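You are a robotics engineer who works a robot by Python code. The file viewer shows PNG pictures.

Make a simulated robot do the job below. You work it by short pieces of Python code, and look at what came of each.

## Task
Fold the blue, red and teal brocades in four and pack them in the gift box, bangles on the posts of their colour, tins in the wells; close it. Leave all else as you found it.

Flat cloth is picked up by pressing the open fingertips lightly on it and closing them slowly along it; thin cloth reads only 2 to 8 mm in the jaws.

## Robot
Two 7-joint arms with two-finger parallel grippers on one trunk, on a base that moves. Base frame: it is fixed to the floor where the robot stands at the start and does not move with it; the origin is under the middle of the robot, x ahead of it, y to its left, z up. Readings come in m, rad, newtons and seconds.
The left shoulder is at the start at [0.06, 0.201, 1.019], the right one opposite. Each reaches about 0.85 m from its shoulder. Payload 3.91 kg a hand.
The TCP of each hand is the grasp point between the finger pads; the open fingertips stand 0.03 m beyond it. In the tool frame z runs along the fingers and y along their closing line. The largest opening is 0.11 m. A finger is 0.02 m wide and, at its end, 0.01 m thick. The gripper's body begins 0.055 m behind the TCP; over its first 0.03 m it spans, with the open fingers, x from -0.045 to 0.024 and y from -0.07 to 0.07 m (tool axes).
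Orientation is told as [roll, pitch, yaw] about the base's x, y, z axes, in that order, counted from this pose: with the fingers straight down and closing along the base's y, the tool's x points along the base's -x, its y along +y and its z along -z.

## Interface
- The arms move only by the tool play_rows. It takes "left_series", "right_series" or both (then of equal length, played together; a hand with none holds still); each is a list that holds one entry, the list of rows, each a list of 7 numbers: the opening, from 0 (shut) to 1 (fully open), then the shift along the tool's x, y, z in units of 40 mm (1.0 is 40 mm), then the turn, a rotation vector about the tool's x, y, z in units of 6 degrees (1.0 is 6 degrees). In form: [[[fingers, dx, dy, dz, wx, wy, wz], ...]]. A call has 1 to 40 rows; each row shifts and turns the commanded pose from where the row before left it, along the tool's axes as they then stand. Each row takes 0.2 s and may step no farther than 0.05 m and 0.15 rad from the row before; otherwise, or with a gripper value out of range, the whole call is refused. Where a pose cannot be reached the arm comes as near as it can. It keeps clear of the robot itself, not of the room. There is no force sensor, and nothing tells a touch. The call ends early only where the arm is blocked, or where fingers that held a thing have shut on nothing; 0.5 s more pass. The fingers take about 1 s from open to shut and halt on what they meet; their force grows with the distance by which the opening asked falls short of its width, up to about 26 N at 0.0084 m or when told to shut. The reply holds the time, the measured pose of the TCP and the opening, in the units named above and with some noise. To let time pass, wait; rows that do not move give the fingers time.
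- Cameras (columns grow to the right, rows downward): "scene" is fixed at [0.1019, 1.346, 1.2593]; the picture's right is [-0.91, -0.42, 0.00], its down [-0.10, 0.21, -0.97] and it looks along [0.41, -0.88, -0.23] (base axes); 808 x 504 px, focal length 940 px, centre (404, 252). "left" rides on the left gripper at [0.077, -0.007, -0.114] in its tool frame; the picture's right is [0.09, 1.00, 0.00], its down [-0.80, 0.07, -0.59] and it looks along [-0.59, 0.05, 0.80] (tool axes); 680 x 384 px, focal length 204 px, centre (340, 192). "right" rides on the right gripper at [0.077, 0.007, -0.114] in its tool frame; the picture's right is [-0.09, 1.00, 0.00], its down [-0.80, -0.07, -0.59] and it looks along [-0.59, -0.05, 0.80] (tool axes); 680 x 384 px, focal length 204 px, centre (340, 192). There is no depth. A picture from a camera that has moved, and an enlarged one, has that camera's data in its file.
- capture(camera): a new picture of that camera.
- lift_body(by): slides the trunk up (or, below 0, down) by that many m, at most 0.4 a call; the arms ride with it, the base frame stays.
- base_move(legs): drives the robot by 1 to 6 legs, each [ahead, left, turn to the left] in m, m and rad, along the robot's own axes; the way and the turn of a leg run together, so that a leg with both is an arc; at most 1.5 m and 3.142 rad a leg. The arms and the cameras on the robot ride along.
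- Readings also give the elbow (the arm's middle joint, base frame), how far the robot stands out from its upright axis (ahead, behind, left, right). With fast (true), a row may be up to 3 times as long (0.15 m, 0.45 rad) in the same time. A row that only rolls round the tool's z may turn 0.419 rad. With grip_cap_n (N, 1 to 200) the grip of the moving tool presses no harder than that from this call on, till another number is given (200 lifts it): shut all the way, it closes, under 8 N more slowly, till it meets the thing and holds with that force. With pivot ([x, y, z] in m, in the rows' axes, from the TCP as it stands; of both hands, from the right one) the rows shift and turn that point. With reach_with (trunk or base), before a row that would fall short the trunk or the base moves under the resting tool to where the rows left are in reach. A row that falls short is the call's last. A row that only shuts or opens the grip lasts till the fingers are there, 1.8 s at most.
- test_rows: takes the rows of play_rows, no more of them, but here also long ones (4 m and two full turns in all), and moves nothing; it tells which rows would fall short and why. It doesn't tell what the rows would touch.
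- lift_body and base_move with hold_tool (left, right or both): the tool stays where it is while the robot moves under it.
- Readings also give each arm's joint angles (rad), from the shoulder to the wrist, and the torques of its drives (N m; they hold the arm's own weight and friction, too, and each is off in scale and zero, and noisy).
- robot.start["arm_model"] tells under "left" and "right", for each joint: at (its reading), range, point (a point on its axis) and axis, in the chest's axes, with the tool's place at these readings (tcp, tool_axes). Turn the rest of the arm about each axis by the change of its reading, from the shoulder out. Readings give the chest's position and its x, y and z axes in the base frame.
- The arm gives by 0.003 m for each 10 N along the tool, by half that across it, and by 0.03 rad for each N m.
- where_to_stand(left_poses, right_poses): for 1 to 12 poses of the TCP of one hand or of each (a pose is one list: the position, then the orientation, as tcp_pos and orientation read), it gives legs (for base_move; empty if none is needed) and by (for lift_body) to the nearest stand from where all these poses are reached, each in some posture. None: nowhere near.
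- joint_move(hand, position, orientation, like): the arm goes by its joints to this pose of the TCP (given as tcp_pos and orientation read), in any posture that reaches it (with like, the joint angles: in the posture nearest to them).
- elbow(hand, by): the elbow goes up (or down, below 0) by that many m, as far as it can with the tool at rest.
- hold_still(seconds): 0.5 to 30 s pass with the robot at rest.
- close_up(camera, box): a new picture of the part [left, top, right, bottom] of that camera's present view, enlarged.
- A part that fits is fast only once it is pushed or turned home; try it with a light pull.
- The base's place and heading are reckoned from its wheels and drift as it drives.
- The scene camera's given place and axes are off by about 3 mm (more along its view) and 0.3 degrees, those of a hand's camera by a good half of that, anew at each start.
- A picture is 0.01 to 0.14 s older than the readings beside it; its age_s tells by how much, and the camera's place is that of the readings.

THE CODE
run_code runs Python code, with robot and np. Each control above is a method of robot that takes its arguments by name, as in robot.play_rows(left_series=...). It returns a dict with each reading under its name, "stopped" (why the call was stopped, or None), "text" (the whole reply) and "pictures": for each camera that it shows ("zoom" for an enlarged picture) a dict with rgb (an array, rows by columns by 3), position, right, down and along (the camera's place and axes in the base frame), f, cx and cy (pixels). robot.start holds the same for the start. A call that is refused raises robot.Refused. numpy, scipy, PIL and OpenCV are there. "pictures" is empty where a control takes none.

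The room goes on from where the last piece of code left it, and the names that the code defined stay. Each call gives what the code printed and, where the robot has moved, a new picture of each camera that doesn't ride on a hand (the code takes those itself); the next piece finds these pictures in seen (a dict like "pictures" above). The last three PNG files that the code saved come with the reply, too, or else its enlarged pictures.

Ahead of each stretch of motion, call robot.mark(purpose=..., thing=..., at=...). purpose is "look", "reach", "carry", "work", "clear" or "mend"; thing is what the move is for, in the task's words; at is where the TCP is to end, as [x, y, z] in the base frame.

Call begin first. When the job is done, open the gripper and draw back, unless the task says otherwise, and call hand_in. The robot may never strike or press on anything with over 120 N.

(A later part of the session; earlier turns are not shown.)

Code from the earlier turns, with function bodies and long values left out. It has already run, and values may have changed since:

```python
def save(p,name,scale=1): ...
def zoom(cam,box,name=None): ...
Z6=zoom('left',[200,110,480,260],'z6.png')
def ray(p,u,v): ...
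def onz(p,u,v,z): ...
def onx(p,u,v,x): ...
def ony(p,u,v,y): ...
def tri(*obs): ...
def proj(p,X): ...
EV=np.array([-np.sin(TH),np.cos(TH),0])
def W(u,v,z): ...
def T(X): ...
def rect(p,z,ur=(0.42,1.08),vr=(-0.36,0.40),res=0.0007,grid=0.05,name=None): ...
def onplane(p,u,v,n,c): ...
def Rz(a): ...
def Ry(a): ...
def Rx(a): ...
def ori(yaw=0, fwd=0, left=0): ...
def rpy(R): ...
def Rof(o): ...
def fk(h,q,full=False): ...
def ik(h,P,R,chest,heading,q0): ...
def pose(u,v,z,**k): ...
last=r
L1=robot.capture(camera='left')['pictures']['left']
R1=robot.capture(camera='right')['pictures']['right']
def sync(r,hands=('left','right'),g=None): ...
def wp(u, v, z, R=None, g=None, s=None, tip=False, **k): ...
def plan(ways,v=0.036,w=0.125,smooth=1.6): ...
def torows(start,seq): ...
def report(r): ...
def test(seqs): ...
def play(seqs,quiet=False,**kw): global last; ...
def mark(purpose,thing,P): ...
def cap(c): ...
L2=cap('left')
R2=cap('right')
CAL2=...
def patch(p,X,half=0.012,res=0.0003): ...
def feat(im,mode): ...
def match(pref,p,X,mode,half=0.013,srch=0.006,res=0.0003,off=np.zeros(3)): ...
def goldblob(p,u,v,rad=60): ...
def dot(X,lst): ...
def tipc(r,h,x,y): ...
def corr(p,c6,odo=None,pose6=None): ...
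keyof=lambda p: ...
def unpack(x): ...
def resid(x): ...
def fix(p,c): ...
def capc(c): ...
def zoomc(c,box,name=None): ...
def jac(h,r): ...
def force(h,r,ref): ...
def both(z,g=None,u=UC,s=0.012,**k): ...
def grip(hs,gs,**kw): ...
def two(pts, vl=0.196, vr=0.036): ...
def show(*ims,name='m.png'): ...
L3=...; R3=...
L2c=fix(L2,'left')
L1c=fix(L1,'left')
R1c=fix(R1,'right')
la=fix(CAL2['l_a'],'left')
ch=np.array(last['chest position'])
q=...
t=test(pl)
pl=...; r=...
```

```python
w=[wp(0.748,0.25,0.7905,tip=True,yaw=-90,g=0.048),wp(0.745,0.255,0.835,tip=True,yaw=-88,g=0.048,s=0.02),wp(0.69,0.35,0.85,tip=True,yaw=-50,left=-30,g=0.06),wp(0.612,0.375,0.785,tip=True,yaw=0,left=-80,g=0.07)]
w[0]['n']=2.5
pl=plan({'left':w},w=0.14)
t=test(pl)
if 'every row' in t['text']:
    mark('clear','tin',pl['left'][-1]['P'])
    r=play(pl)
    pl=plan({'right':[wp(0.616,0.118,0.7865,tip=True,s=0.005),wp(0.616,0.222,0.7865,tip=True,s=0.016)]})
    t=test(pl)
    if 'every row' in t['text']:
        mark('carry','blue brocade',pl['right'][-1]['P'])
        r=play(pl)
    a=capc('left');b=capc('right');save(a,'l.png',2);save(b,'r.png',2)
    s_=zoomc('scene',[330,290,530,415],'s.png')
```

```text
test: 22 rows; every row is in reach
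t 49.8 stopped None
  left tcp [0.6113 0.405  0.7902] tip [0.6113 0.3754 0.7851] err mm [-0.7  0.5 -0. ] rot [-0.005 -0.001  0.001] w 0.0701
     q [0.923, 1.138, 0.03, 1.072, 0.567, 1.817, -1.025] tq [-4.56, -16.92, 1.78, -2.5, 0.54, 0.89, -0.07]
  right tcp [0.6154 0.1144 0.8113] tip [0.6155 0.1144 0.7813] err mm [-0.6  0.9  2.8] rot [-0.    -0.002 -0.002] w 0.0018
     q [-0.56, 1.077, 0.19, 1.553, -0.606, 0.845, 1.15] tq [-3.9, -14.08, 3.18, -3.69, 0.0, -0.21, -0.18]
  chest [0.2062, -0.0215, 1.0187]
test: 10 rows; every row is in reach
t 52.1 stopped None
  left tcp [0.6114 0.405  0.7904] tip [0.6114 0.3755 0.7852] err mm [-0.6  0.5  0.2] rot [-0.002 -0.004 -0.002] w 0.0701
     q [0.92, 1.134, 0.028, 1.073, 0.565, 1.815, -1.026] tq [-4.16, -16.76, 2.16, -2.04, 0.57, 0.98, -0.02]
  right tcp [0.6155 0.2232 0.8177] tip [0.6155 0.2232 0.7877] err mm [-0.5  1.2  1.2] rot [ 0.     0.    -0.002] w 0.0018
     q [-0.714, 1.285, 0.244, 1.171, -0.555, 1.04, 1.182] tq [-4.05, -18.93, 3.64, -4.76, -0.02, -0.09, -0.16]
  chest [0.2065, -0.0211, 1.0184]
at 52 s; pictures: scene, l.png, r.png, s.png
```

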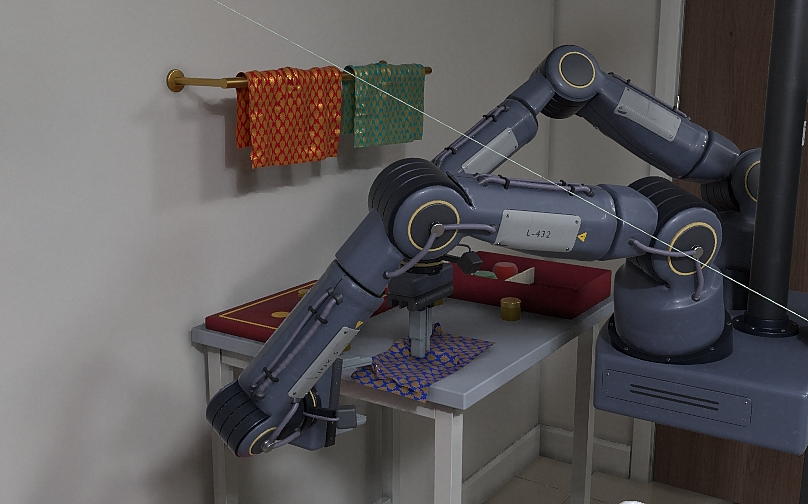

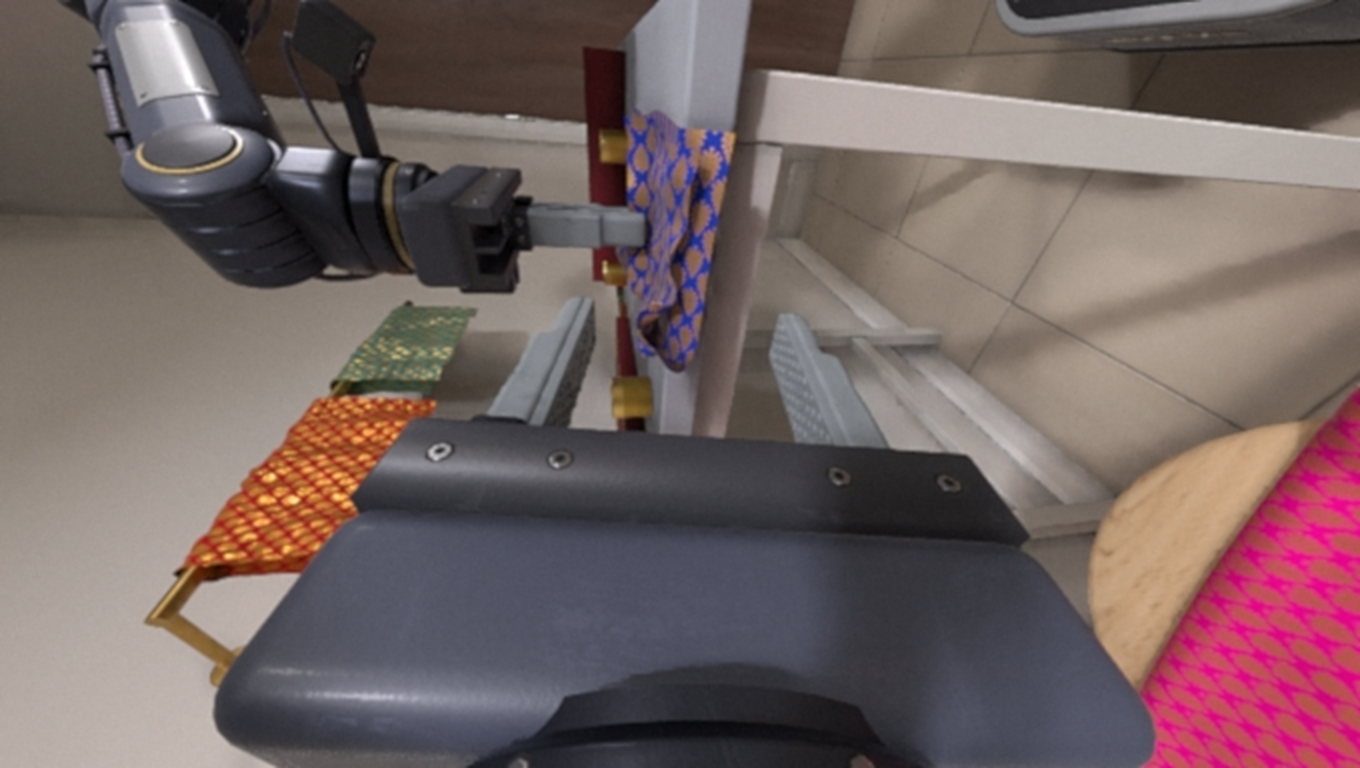

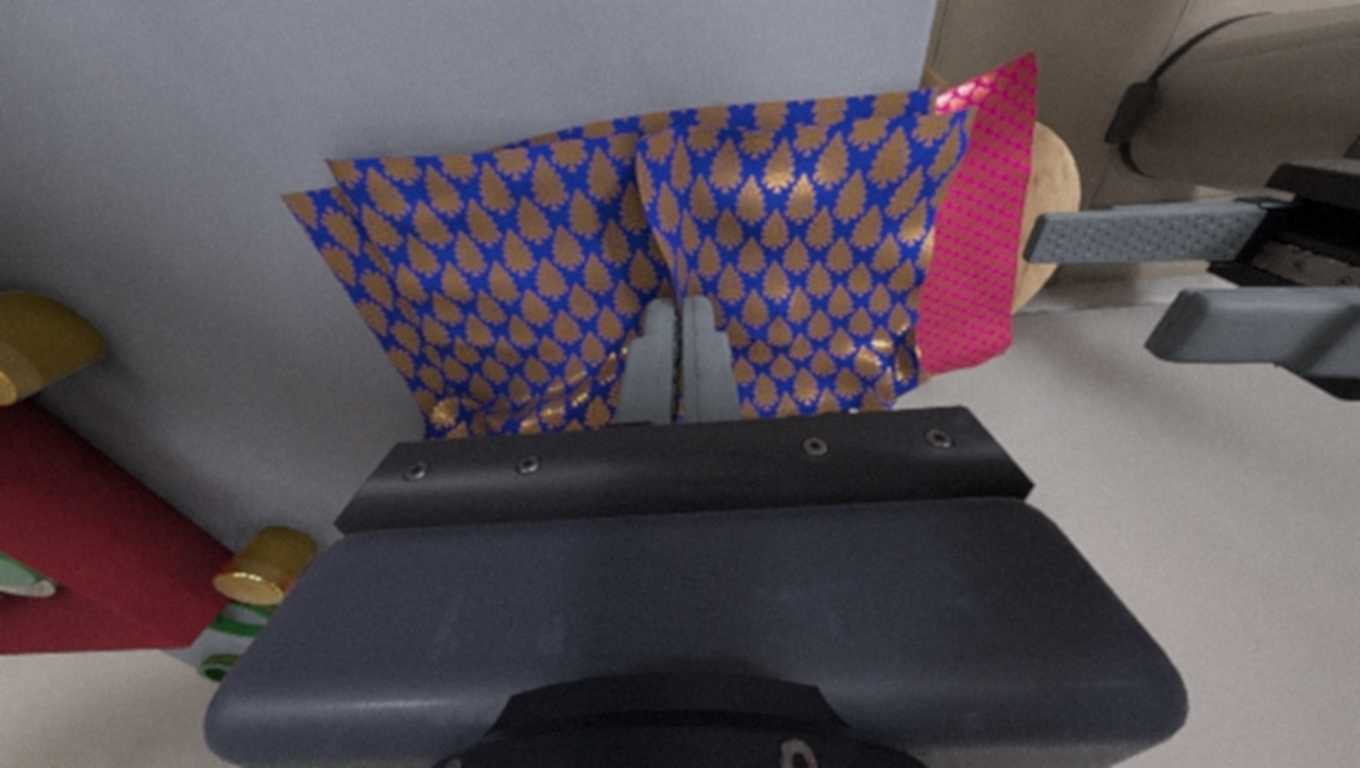

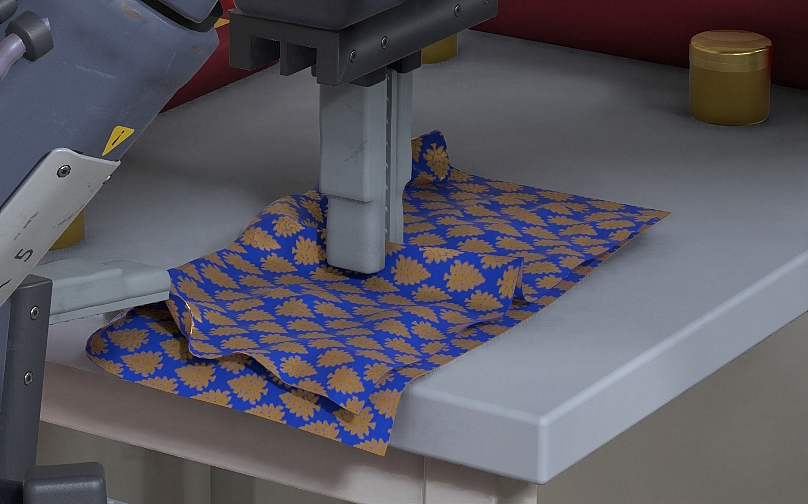

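```python
mark('clear','blue brocade',W(0.616,0.20,0.86))
seq=plan({'right':[wp(0.616,0.221,0.780,tip=True,s=0.005)]})['right']
seq+=[dict(P=seq[-1]['P'],R=seq[-1]['R'],g=g) for g in (0.014,0.021,0.028,0.034,0.04)]
r=play({'right':seq},quiet=True)
r=play(plan({'right':[wp(0.616,0.221,0.80,tip=True,s=0.012),wp(0.616,0.19,0.835,tip=True,s=0.025)]}))
a=zoomc('left',[220,30,460,220]);b=capc('right');save(a,'l.png',1.5);save(b,'r.png',2)
s_=zoomc('scene',[330,290,530,415],'s.png')
```

```text
t 55.7 stopped None
  left tcp [0.6114 0.4051 0.7903] tip [0.6114 0.3756 0.7852] err mm [-0.6  0.6  0.1] rot [-0.004 -0.003 -0.002] w 0.0701
     q [0.922, 1.136, 0.028, 1.073, 0.565, 1.815, -1.026] tq [-4.01, -16.66, 1.91, -2.46, 0.57, 0.9, -0.04]
  right tcp [0.615  0.1911 0.8661] tip [0.6149 0.191  0.8361] err mm [-1.   1.1  1.1] rot [-0.002  0.003 -0.002] w 0.04
     q [-0.684, 1.133, 0.251, 1.283, -0.529, 1.08, 1.157] tq [-4.66, -17.09, 4.03, -5.59, 0.03, 0.04, -0.17]
  chest [0.2064, -0.0213, 1.0184]
at 56 s; pictures: scene, l.png, r.png, s.png
```

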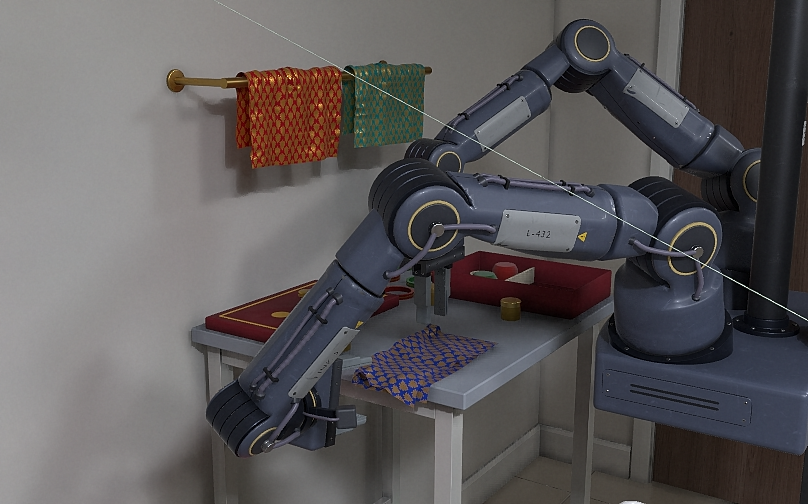

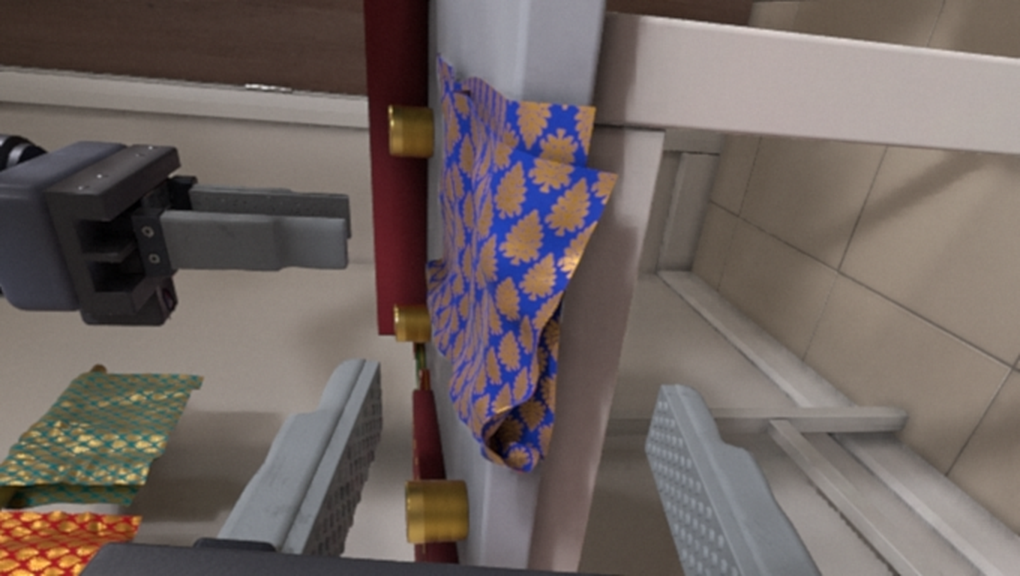

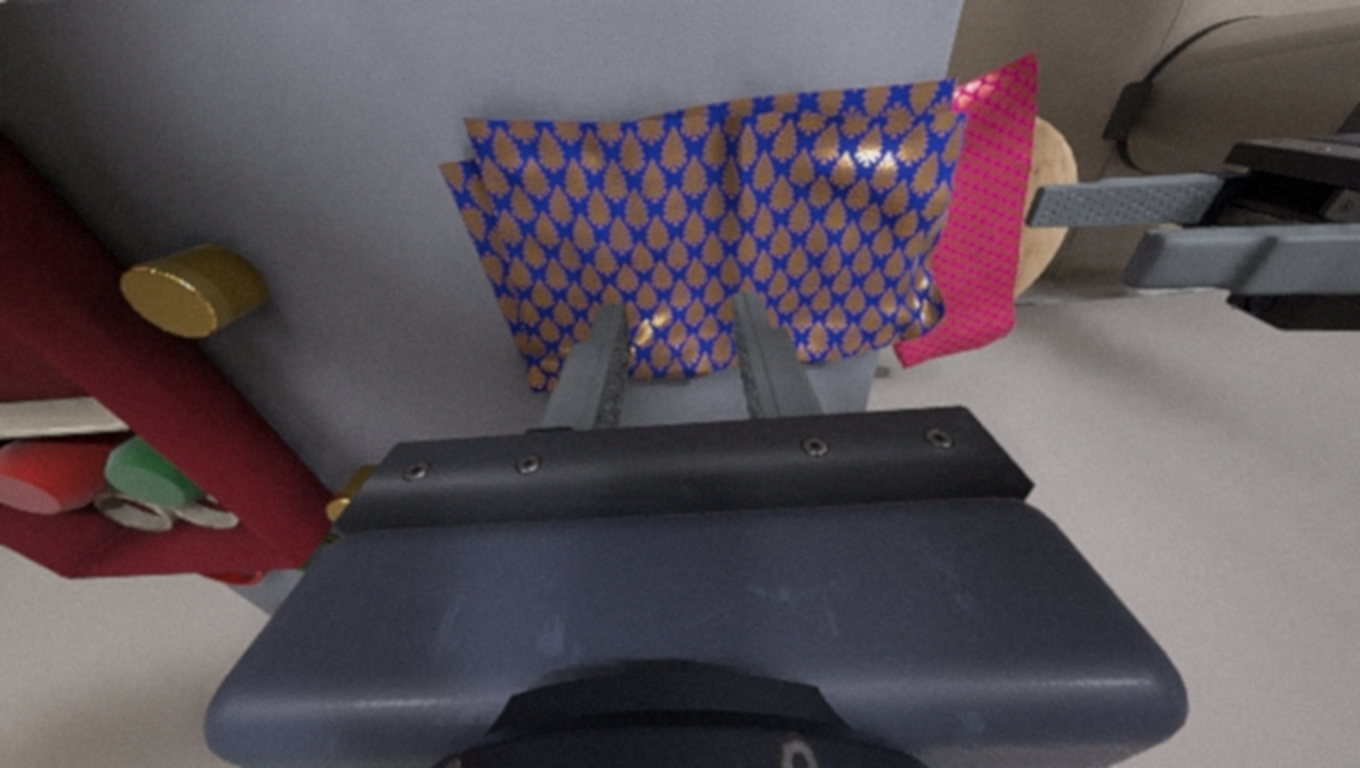

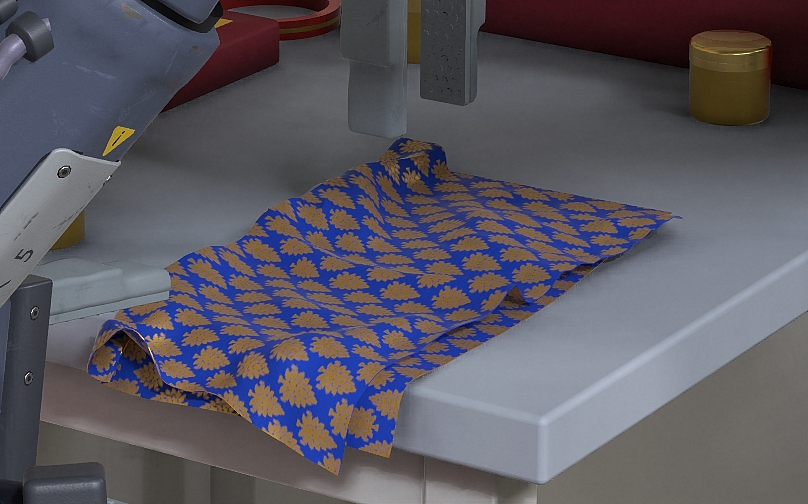

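```python
def tr(*o):
    x,e=tri(*o);return T(x),e
print('low corner',tr((s_,389,458),(a,595/1.5,106/1.5)))
print('top corner',tr((s_,337,476),(a,616/1.5,173/1.5)))
print('crease end',tr((s_,88,368),(a,535/1.5,472/1.5)))
print('right corners',T(onz(b,465/2,118/2,.785)),T(onz(b,441/2,164/2,.781)),T(onz(b,532/2,390/2,.785)))
rect(b,0.783,ur=(0.52,0.72),vr=(0.05,0.36),res=0.0004,grid=0.02,name='m.png');None
```

```text
low corner (array([0.5479, 0.3151, 0.7557]), [0.0005, 0.0005])
top corner (array([0.5633, 0.3241, 0.749 ]), [0.0003, 0.0003])
crease end (array([0.687 , 0.3   , 0.7543]), [0.0003, 0.0003])
right corners [0.5439 0.111  0.785 ] [0.5592 0.0922 0.781 ] [0.6794 0.0962 0.785 ]
at 56 s; pictures: m.png
```

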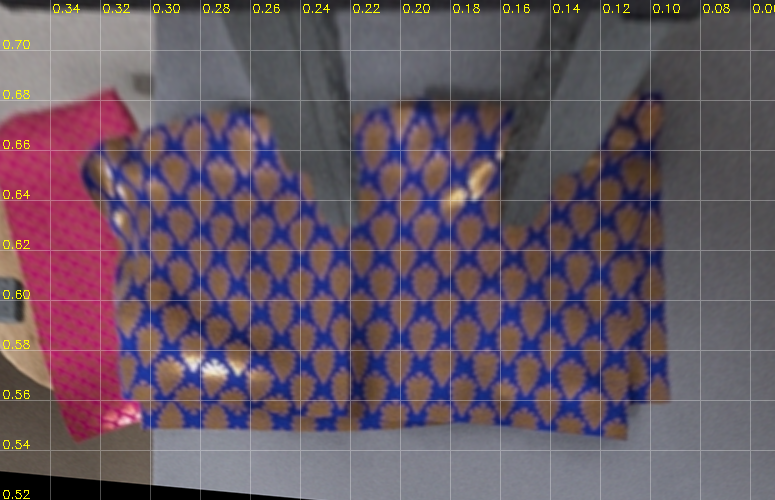

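```python
mark('mend','blue brocade',W(0.5905,0.1775,0.81))
r=play(plan({'right':[wp(0.588,0.19,0.80,tip=True,yaw=-2,g=0.075,s=0.02),wp(0.585,0.19,0.7795,tip=True,yaw=-2,g=0.075,s=0.008)]}),quiet=True)
w=[wp(0.5905,0.1775,0.7795,tip=True,yaw=6.5,s=0.004),wp(0.5905,0.1775,0.795,tip=True,yaw=6.5,s=0.008),wp(0.60,0.16,0.835,tip=True,yaw=10,s=0.025)]
w.insert(1,dict(w[0],n=1.6))
r=play(plan({'right':w}))
a=zoomc('left',[220,30,460,220]);b=capc('right');save(a,'l.png',1.5)
rect(b,0.783,ur=(0.52,0.72),vr=(0.05,0.36),res=0.0004,grid=0.02,name='m.png')
s_=zoomc('scene',[330,290,530,415],'s.png')
```

```text
t 59.9 stopped None
  left tcp [0.6114 0.4051 0.7903] tip [0.6114 0.3756 0.7852] err mm [-0.6  0.6  0.1] rot [-0.004 -0.002 -0.002] w 0.0701
     q [0.922, 1.136, 0.028, 1.073, 0.565, 1.817, -1.026] tq [-3.98, -16.49, 2.29, -1.97, 0.59, 0.96, 0.0]
  right tcp [0.5994 0.1612 0.8659] tip [0.5994 0.1612 0.8359] err mm [-0.6  1.2  0.9] rot [ 0.     0.    -0.002] w 0.075
     q [-0.634, 1.051, 0.284, 1.445, -0.581, 1.018, 1.033] tq [-4.12, -17.33, 4.29, -4.9, 0.04, 0.02, -0.16]
  chest [0.2064, -0.0214, 1.0182]
at 60 s; pictures: scene, l.png, m.png, s.png
```

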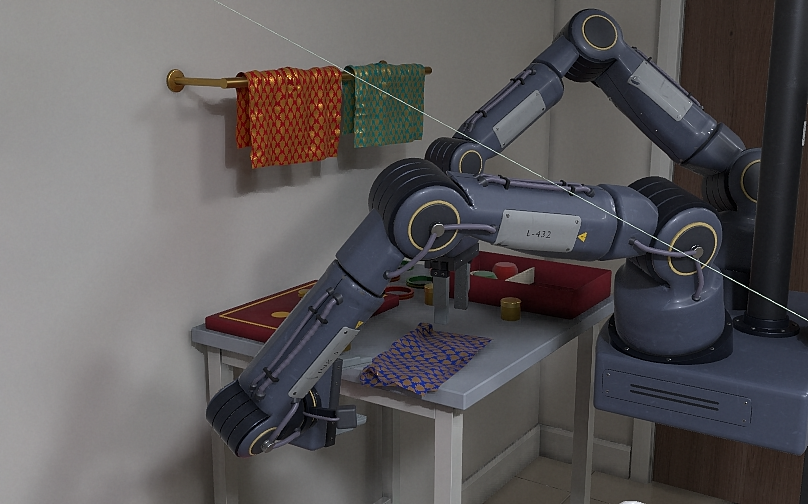

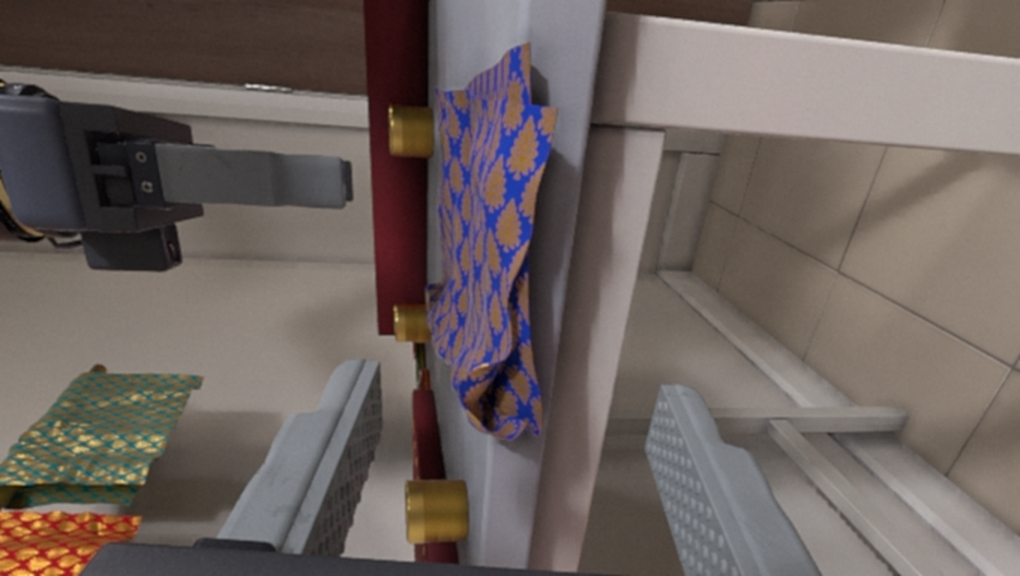

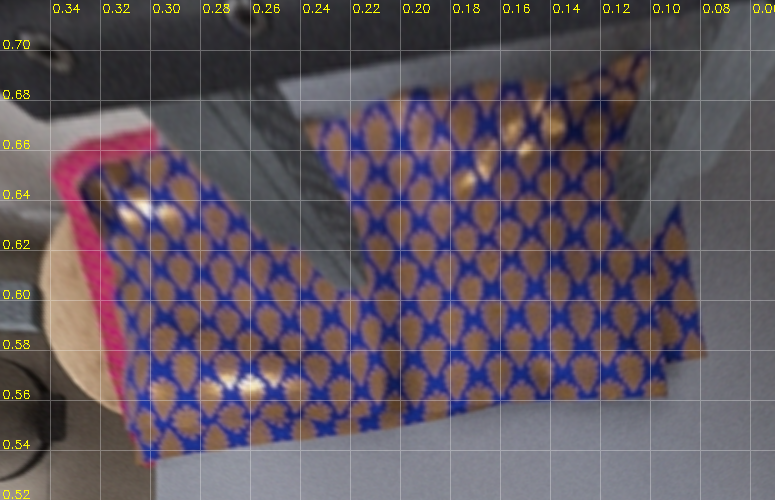

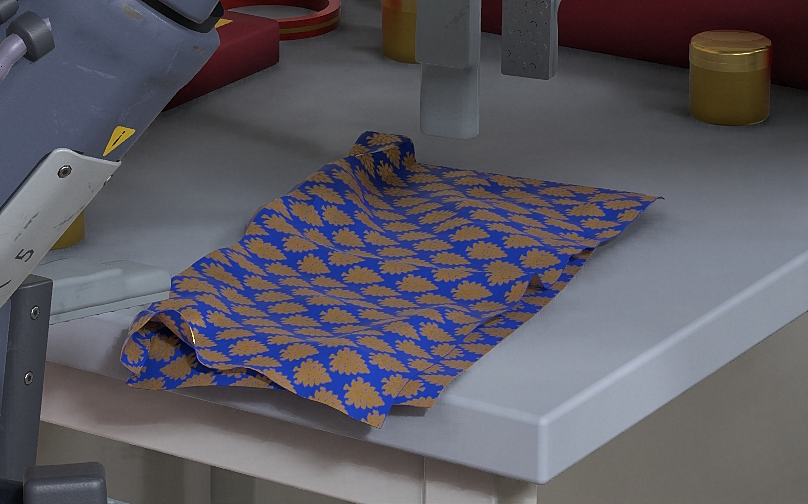

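```python
mark('reach','blue brocade',W(0.6145,0.2025,0.808))
r=play(plan({'right':[wp(0.6135,0.199,0.803,tip=True,yaw=10,g=0.07,s=0.022),wp(0.6145,0.2025,0.7772,tip=True,yaw=10,g=0.07,s=0.008)]}))
mark('work','blue brocade',W(0.6145,0.2025,0.808))
r=grip(['right'],[0.065,0.06,0.055,0.05,0.045,0.04,0.035])
b=zoomc('right',[160,30,520,234]);save(b,'r.png',1.5)
s_=zoomc('scene',[330,290,530,415],'s.png')
```

```text
t 61.8 stopped None
  left tcp [0.6113 0.4049 0.7905] tip [0.6112 0.3753 0.7853] err mm [-0.7  0.4  0.3] rot [-0.002 -0.003 -0.002] w 0.0701
     q [0.92, 1.136, 0.028, 1.073, 0.565, 1.815, -1.026] tq [-4.1, -16.17, 2.09, -2.31, 0.61, 1.07, 0.04]
  right tcp [0.6138 0.2037 0.8112] tip [0.6139 0.2037 0.7812] err mm [-0.7  1.2  4. ] rot [ 0.    -0.002 -0.003] w 0.07
     q [-0.674, 1.253, 0.255, 1.255, -0.592, 0.997, 1.026] tq [-3.98, -14.66, 3.47, -4.22, 0.0, -0.28, -0.22]
  chest [0.206, -0.0215, 1.0184]
t 65.0 stopped None
  left tcp [0.6114 0.4049 0.7904] tip [0.6113 0.3754 0.7852] err mm [-0.6  0.4  0.2] rot [-0.002 -0.003 -0.002] w 0.0701
     q [0.92, 1.136, 0.028, 1.073, 0.565, 1.815, -1.026] tq [-4.05, -16.93, 2.07, -2.01, 0.6, 1.0, -0.01]
  right tcp [0.6138 0.2045 0.8112] tip [0.614  0.2045 0.7812] err mm [-0.7  2.   4. ] rot [ 0.    -0.007 -0.002] w 0.0346
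     q [-0.677, 1.253, 0.253, 1.257, -0.593, 0.991, 1.03] tq [-3.35, -14.86, 3.3, -3.54, 0.11, -0.16, -0.25]
  chest [0.2062, -0.0214, 1.0182]
at 65 s; pictures: scene, r.png, s.png
```

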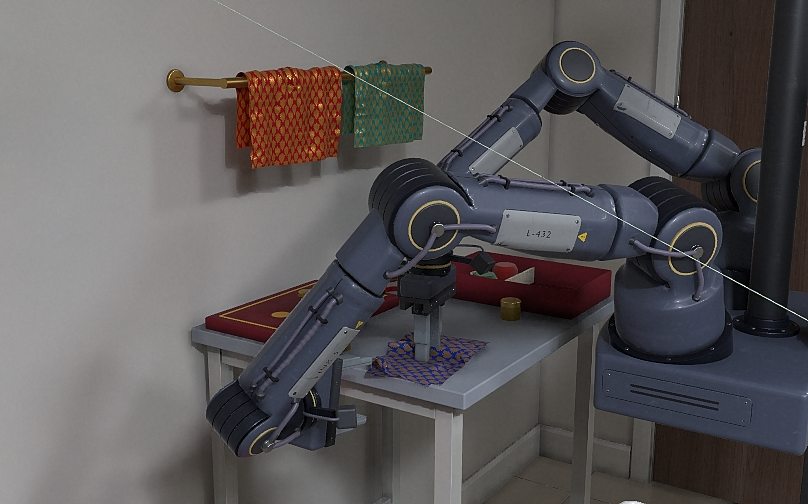

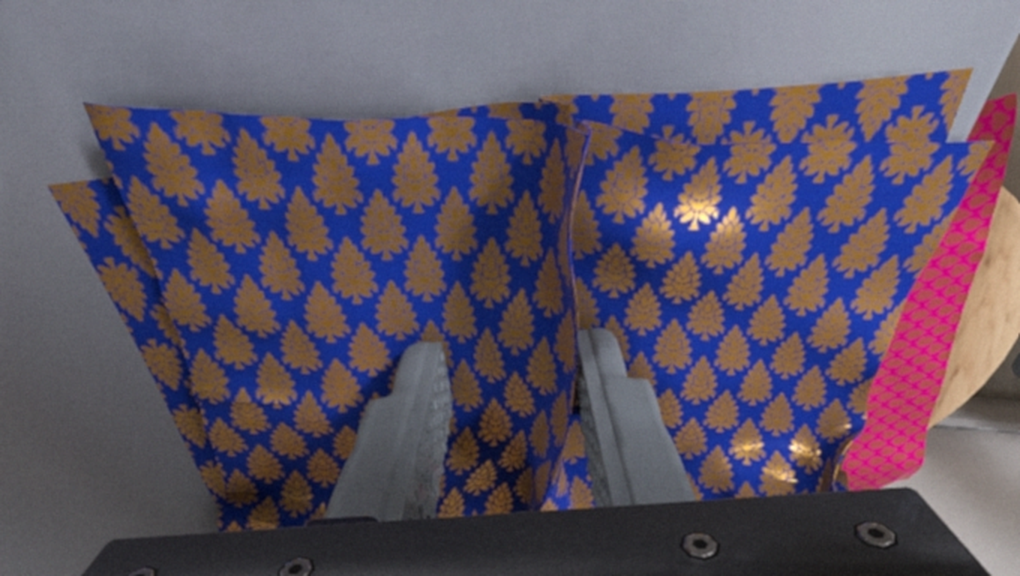

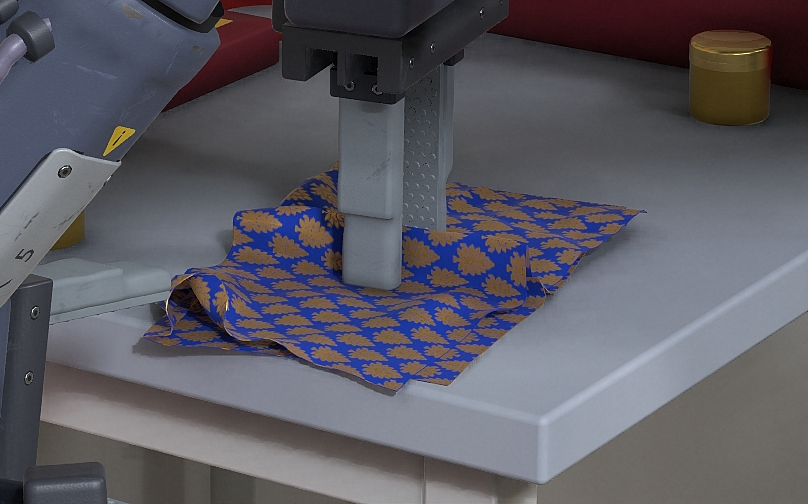

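```python
def lowc(b,pts): return [T(onz(b,x/1.5,y/1.5,z)) for x,y,z in pts]
c=lowc(b,[(972,68,.781),(49,186,.781),(993,141,.784),(84,103,.785)]);print(c,np.linalg.norm(c[0]-c[1]),np.linalg.norm(c[2]-c[3]))
r=grip(['right'],[0.03,0.025,0.02,0.015,0.0])
b=zoomc('right',[160,30,520,234]);save(b,'r.png',1.5)
s_=zoomc('scene',[330,290,530,415],'s.png')
```

```text
[array([0.5377, 0.293 , 0.781 ]), array([0.5767, 0.0958, 0.781 ]), array([0.5497, 0.3028, 0.784 ]), array([0.5587, 0.1121, 0.785 ])] 0.20102043616505302 0.19096689920496926
t 72.2 stopped None
  left tcp [0.6114 0.4049 0.7904] tip [0.6113 0.3754 0.7852] err mm [-0.6  0.4  0.2] rot [-0.002 -0.003 -0.002] w 0.0701
     q [0.92, 1.136, 0.028, 1.072, 0.565, 1.815, -1.026] tq [-4.01, -16.46, 2.17, -2.17, 0.62, 1.0, -0.03]
  right tcp [0.6139 0.2044 0.8112] tip [0.614  0.2043 0.7812] err mm [-0.6  1.9  4. ] rot [-0.002 -0.002 -0.002] w 0.0031
     q [-0.677, 1.255, 0.253, 1.251, -0.59, 0.998, 1.026] tq [-3.59, -14.6, 3.64, -3.23, 0.15, -0.22, -0.19]
  chest [0.2062, -0.0214, 1.0182]
at 72 s; pictures: scene, r.png, s.png
```

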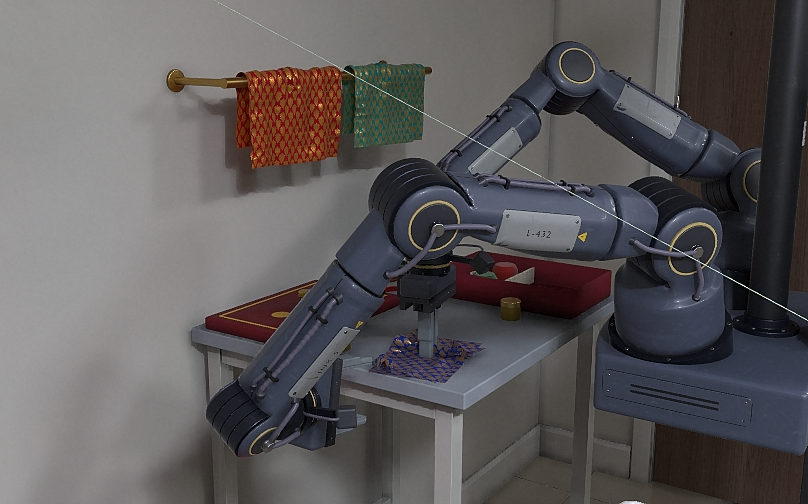

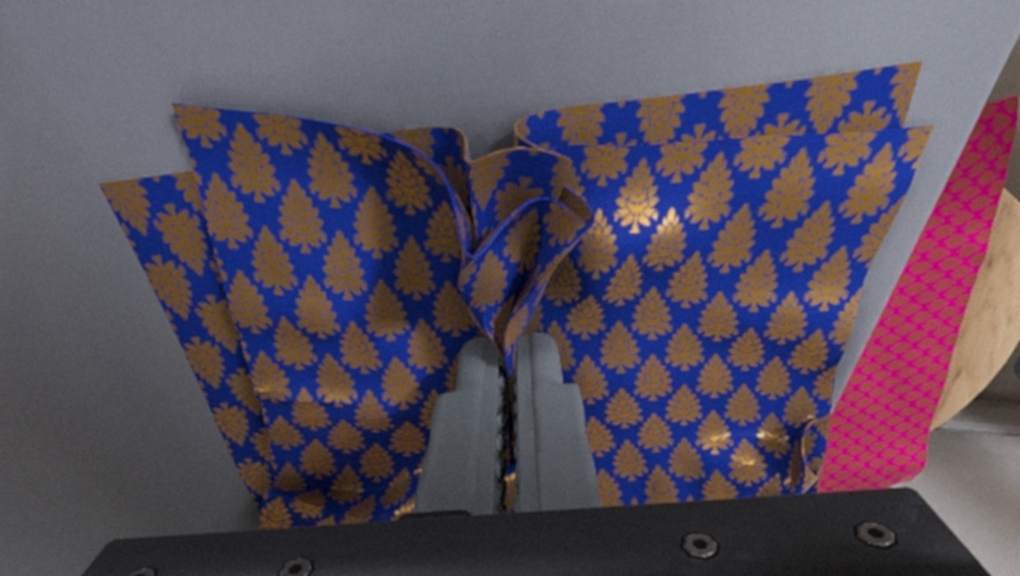

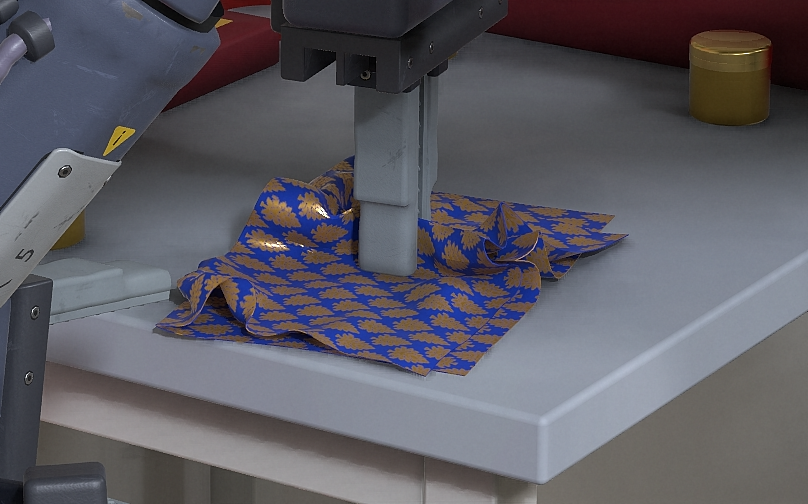

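```python
pl=plan({'right':[wp(0.613,0.20,0.83,tip=True,yaw=9,s=0.016),wp(0.605,0.17,0.895,tip=True,yaw=5,s=0.02),wp(0.595,0.06,0.905,tip=True,yaw=0,left=5,s=0.02),wp(0.588,-0.02,0.905,tip=True,yaw=0,left=8,s=0.02)],
         'left':[wp(0.62,0.39,0.86,tip=True,yaw=-10,left=-65,g=0.065),wp(0.66,0.39,0.98,tip=True,yaw=-35,left=-40,fwd=8,g=0.06),wp(0.74,0.31,1.16,tip=True,yaw=-70,left=-12,fwd=30,g=0.055),wp(0.815,0.235,1.25,tip=True,yaw=-90,fwd=45,g=0.055)]},w=0.14,v=0.042)
t=test(pl)
if 'every row' in t['text']:
    mark('carry','blue brocade',pl['right'][-1]['P'])
    r=play(pl)
    b=capc('right');save(b,'r.png',2)
    s_=zoomc('scene',[420,220,620,345],'s.png')
```

```text
test: 21 rows; every row is in reach
t 76.9 stopped None
  left tcp [0.7922 0.2343 1.2721] tip [0.8134 0.2341 1.2509] err mm [-1.6 -0.7  0.9] rot [-0.004  0.001 -0.002] w 0.0541
     q [-0.059, 0.276, 0.325, 1.117, -0.644, 1.112, -1.279] tq [-3.34, -9.89, 2.66, -5.59, -0.21, -0.85, -0.04]
  right tcp [ 0.5866 -0.0229  0.9362] tip [ 0.5867 -0.019   0.9065] err mm [-1.4  1.2  1.5] rot [-0.007 -0.001  0.   ] w 0.0031
     q [-0.248, 0.508, 0.326, 1.93, -0.449, 0.892, 0.855] tq [-2.63, -9.87, 3.36, -4.97, 0.11, -0.15, -0.24]
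  chest [0.2061, -0.0228, 1.0183]
at 78 s; pictures: scene, r.png, s.png
```

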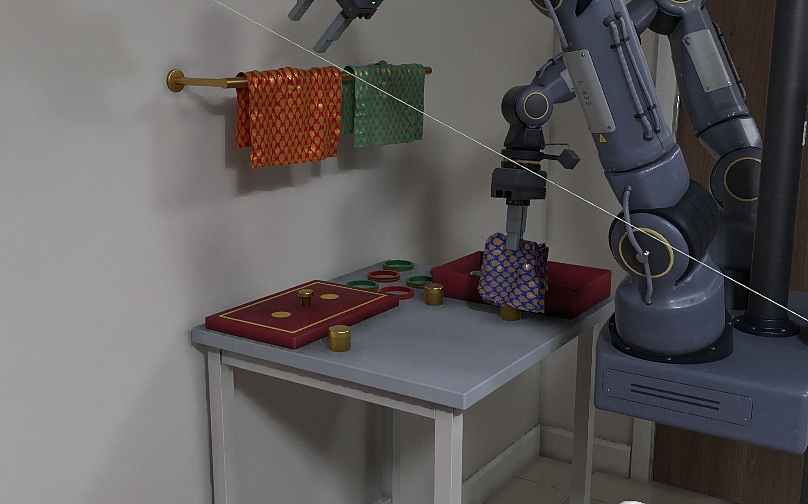

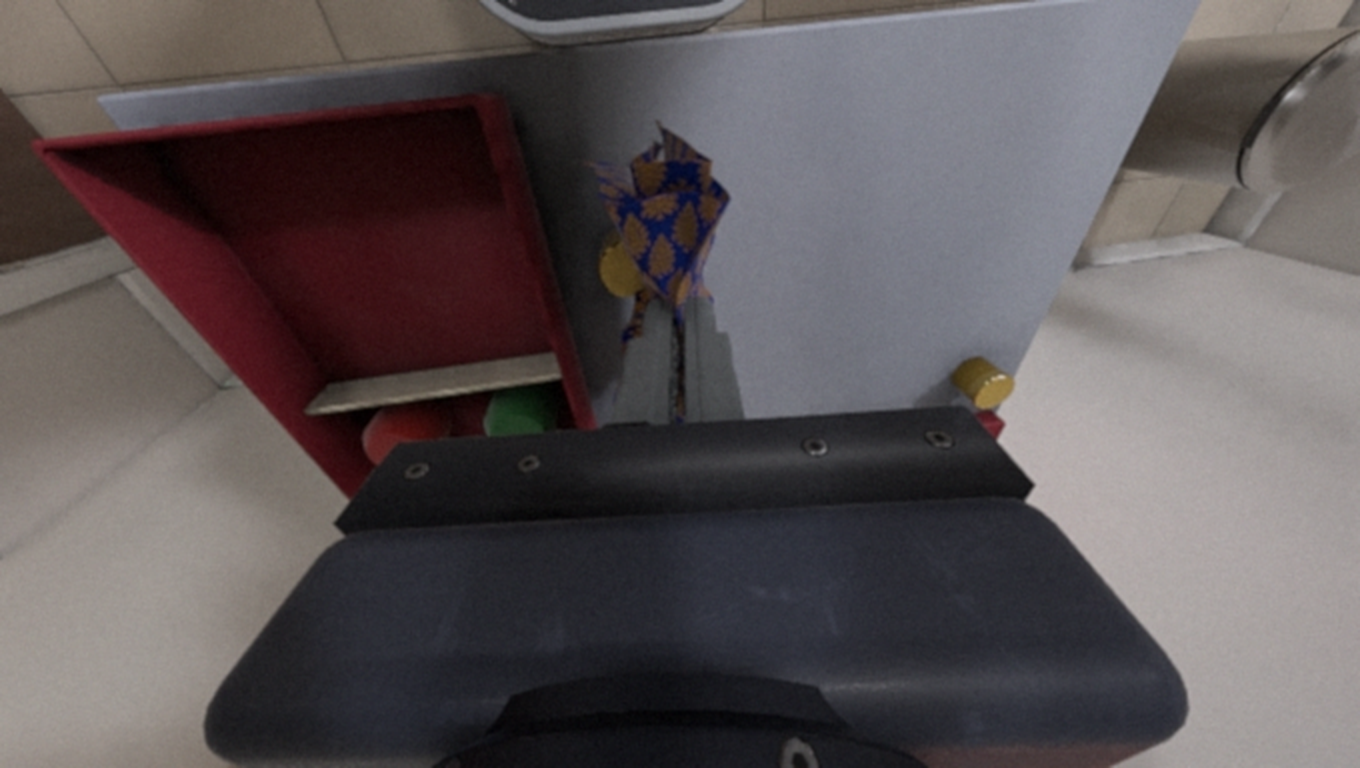

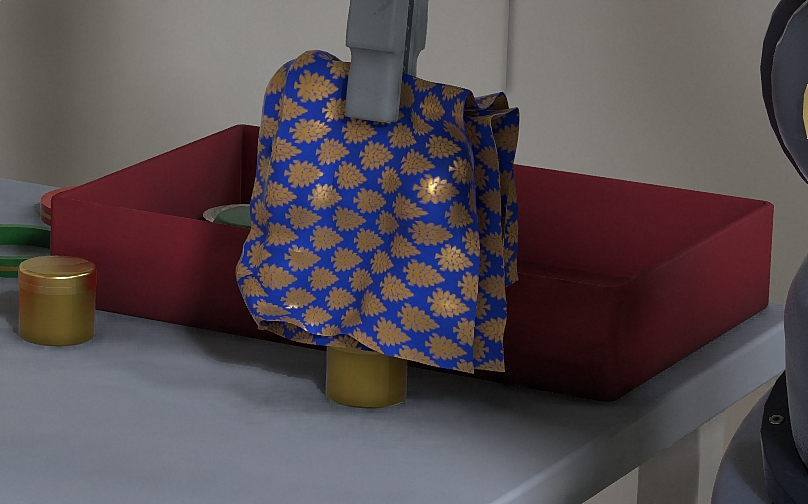

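```python
R5=b;S5=s_
for n,q in dict(nearcorner=(473,374),nearlow=(506,372),far=(237,268),farbottom=(262,328),neartop=(520,108)).items(): print(n,T(onplane(s_,*q,EV,-0.012)),T(onplane(s_,*q,EV,-0.03)))
z1=zoomc('right',[0,30,300,230]);save(z1,'r.png',2)
R5z=z1
rect(b,0.828,ur=(0.48,0.70),vr=(-0.29,0.04),res=0.0004,grid=0.02,name='m.png');None
print('NR',tr((b,33/2,146/2),(s_,773,204)))
print('divider R',tr((b,305/2,412/2),(R1c,332,134),(L1c,71,105)))
```

```text
nearcorner [ 0.5382 -0.012   0.8056] [ 0.5466 -0.03    0.7996]
nearlow [ 0.5236 -0.012   0.809 ] [ 0.5318 -0.03    0.803 ]
far [ 0.6488 -0.012   0.8335] [ 0.6586 -0.03    0.8279]
farbottom [ 0.6362 -0.012   0.8092] [ 0.6459 -0.03    0.8032]
neartop [ 0.5219 -0.012   0.9192] [ 0.5301 -0.03    0.9147]
NR (array([ 0.5096, -0.2649,  0.8271]), [0.0002, 0.0002])
divider R (array([ 0.6647, -0.2626,  0.8103]), [0.0011, 0.001, 0.0013])
at 78 s; pictures: r.png, m.png
```

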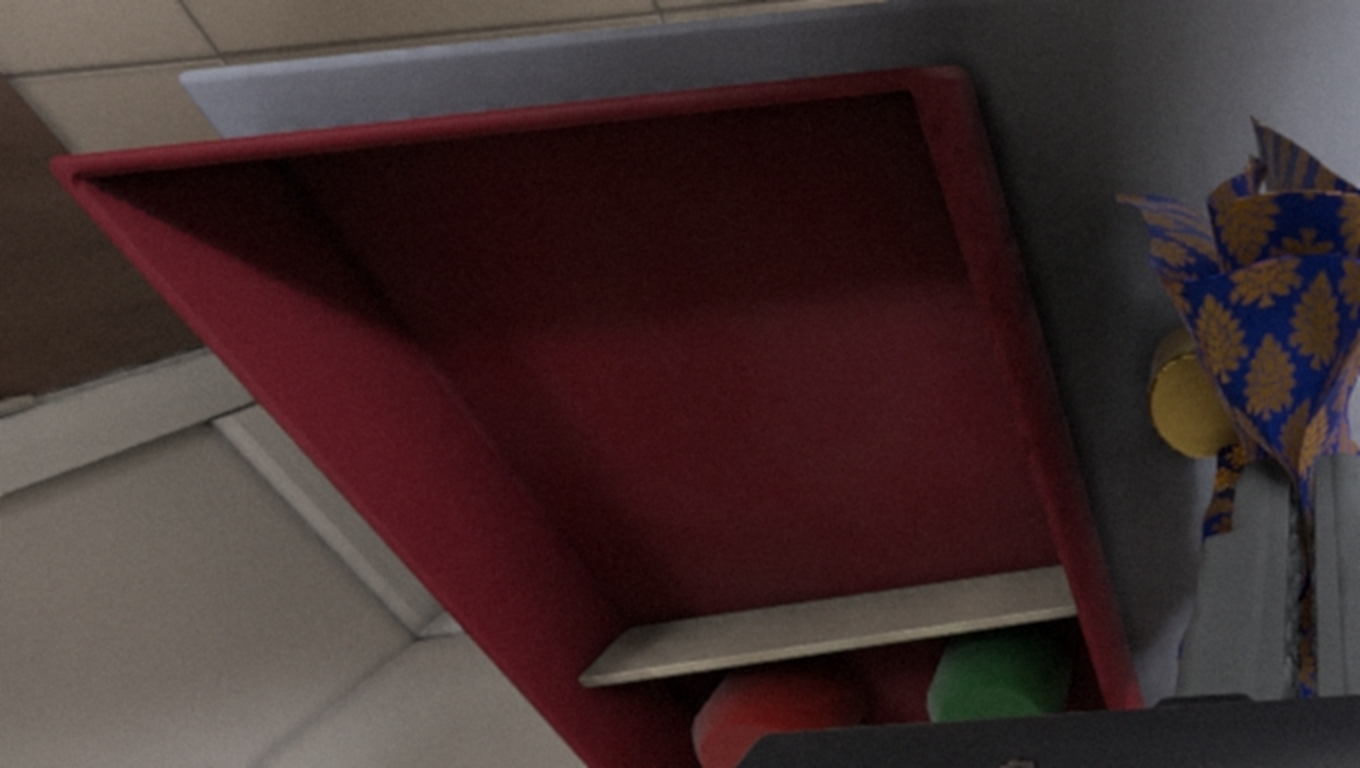

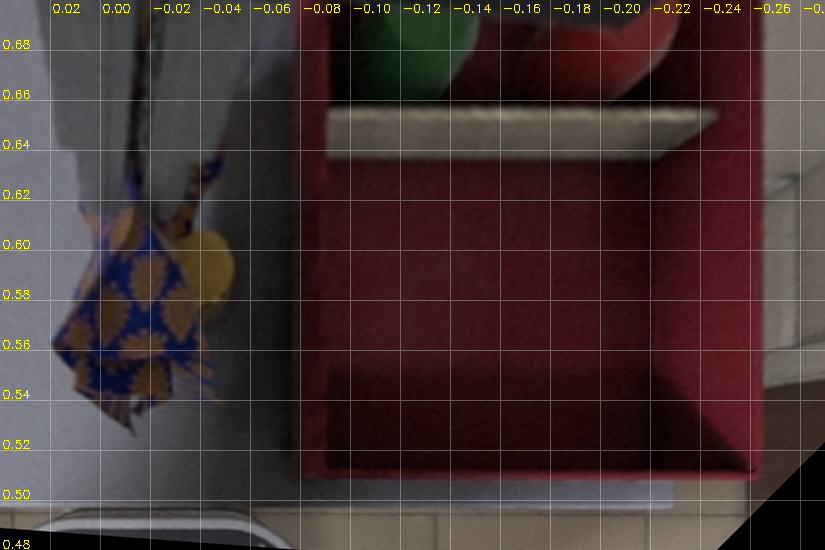

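```python
UB=0.586
pl=plan({'right':[wp(UB,-0.075,0.90,tip=True,left=12,s=0.018),wp(UB,-0.118,0.868,tip=True,left=18,s=0.016),wp(UB,-0.155,0.826,tip=True,left=22,s=0.016),wp(UB,-0.188,0.804,tip=True,left=22,s=0.014),wp(UB,-0.217,0.797,tip=True,left=20,s=0.012)]})
t=test(pl)
if 'every row' in t['text']:
    mark('carry','blue brocade',pl['right'][-1]['P'])
    r=play(pl)
    b=capc('right');save(b,'r.png',2)
    s_=zoomc('scene',[440,220,640,345],'s.png')
```

```text
test: 18 rows; every row is in reach
t 82.5 stopped None
  left tcp [0.7922 0.2344 1.2726] tip [0.8134 0.2342 1.2514] err mm [-1.6 -0.6  1.4] rot [-0.004  0.001 -0.002] w 0.0541
     q [-0.058, 0.276, 0.325, 1.117, -0.641, 1.11, -1.283] tq [-3.71, -9.21, 2.85, -5.43, -0.28, -0.8, -0.07]
  right tcp [ 0.5841 -0.226   0.8267] tip [ 0.5841 -0.2157  0.7985] err mm [-1.9  1.2  1.5] rot [ 0.002 -0.     0.   ] w 0.0031
     q [0.565, 0.518, 0.335, 2.066, -0.291, 0.6, -0.031] tq [-3.19, -12.29, 3.69, -2.97, 0.12, -0.13, -0.14]
  chest [0.2059, -0.0234, 1.0184]
at 83 s; pictures: scene, r.png, s.png
```

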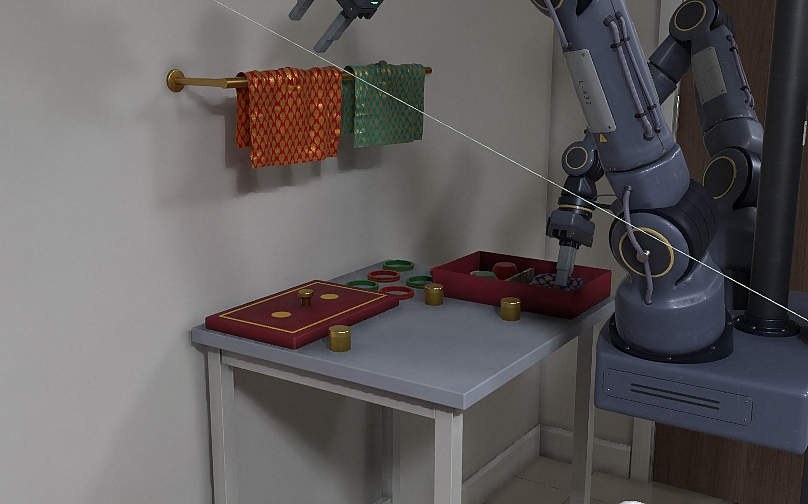

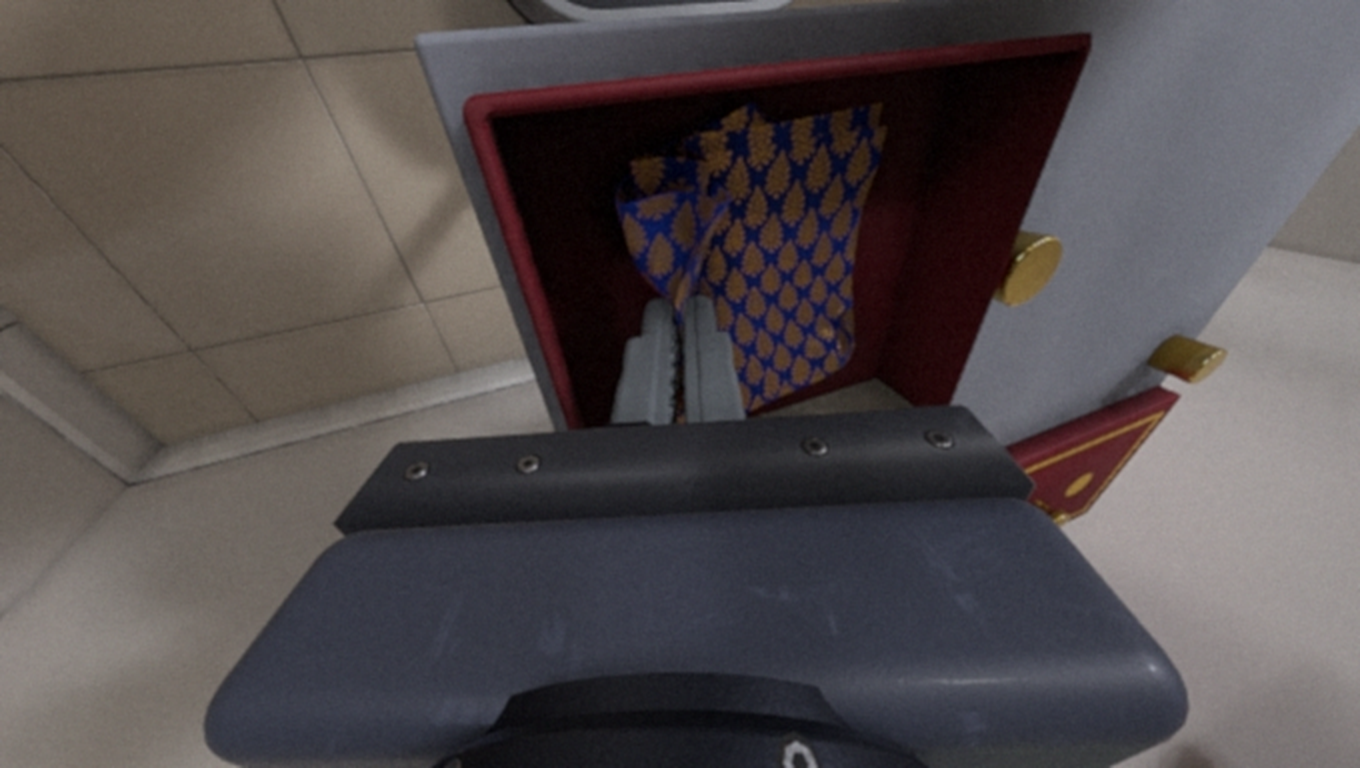

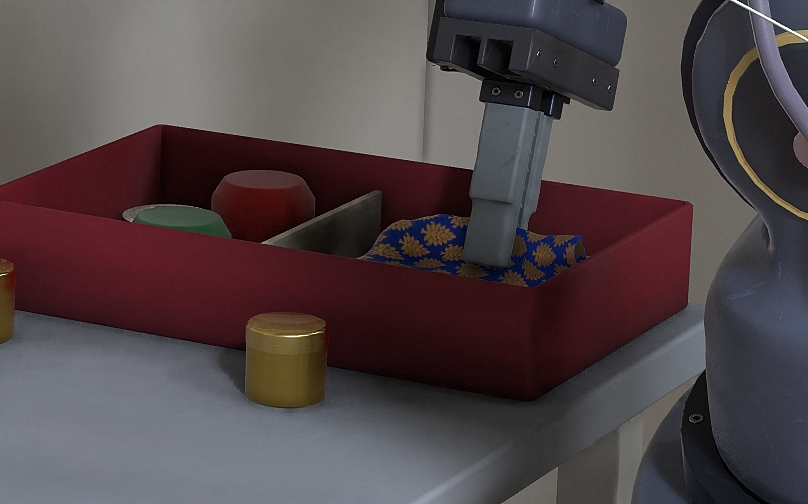

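```python
w=[wp(UB,-0.215,0.798,tip=True,left=20,g=0.018),wp(UB,-0.229,0.826,tip=True,left=18,g=0.018,s=0.012),wp(UB,-0.225,0.86,tip=True,left=6,g=0.03,s=0.02)]
w[0]['n']=2.5
pl=plan({'right':w})
mark('clear','blue brocade',pl['right'][-1]['P'])
r=play(pl)
b=zoomc('right',[280,20,560,220]);
def bright(p,name,g=0.6,scale=2):
    q=dict(p);q['rgb']=(255*(np.asarray(p['rgb'])/255.)**g).astype('uint8')
    if name: save(q,name,scale)
    return q
bb=bright(b,'r.png')
rect(bb,0.79,ur=(0.49,0.69),vr=(-0.28,-0.07),res=0.0003,grid=0.02,name='m.png')
s_=zoomc('scene',[490,240,625,324],'s.png')
```

```text
t 85.1 stopped None
  left tcp [0.7921 0.2345 1.2726] tip [0.8133 0.2343 1.2514] err mm [-1.6 -0.5  1.4] rot [-0.004  0.001 -0.002] w 0.0541
     q [-0.058, 0.276, 0.325, 1.115, -0.641, 1.11, -1.283] tq [-3.87, -9.27, 2.46, -5.63, -0.24, -0.82, -0.05]
  right tcp [ 0.5836 -0.2271  0.8914] tip [ 0.5837 -0.224   0.8616] err mm [-2.4  1.   1.6] rot [-0.    -0.003  0.   ] w 0.0301
     q [0.302, 0.328, 0.265, 2.079, -0.476, 0.785, 0.291] tq [-1.97, -9.75, 3.92, -4.46, 0.11, -0.13, -0.24]
  chest [0.2058, -0.0233, 1.0184]
at 85 s; pictures: scene, r.png, m.png, s.png
```

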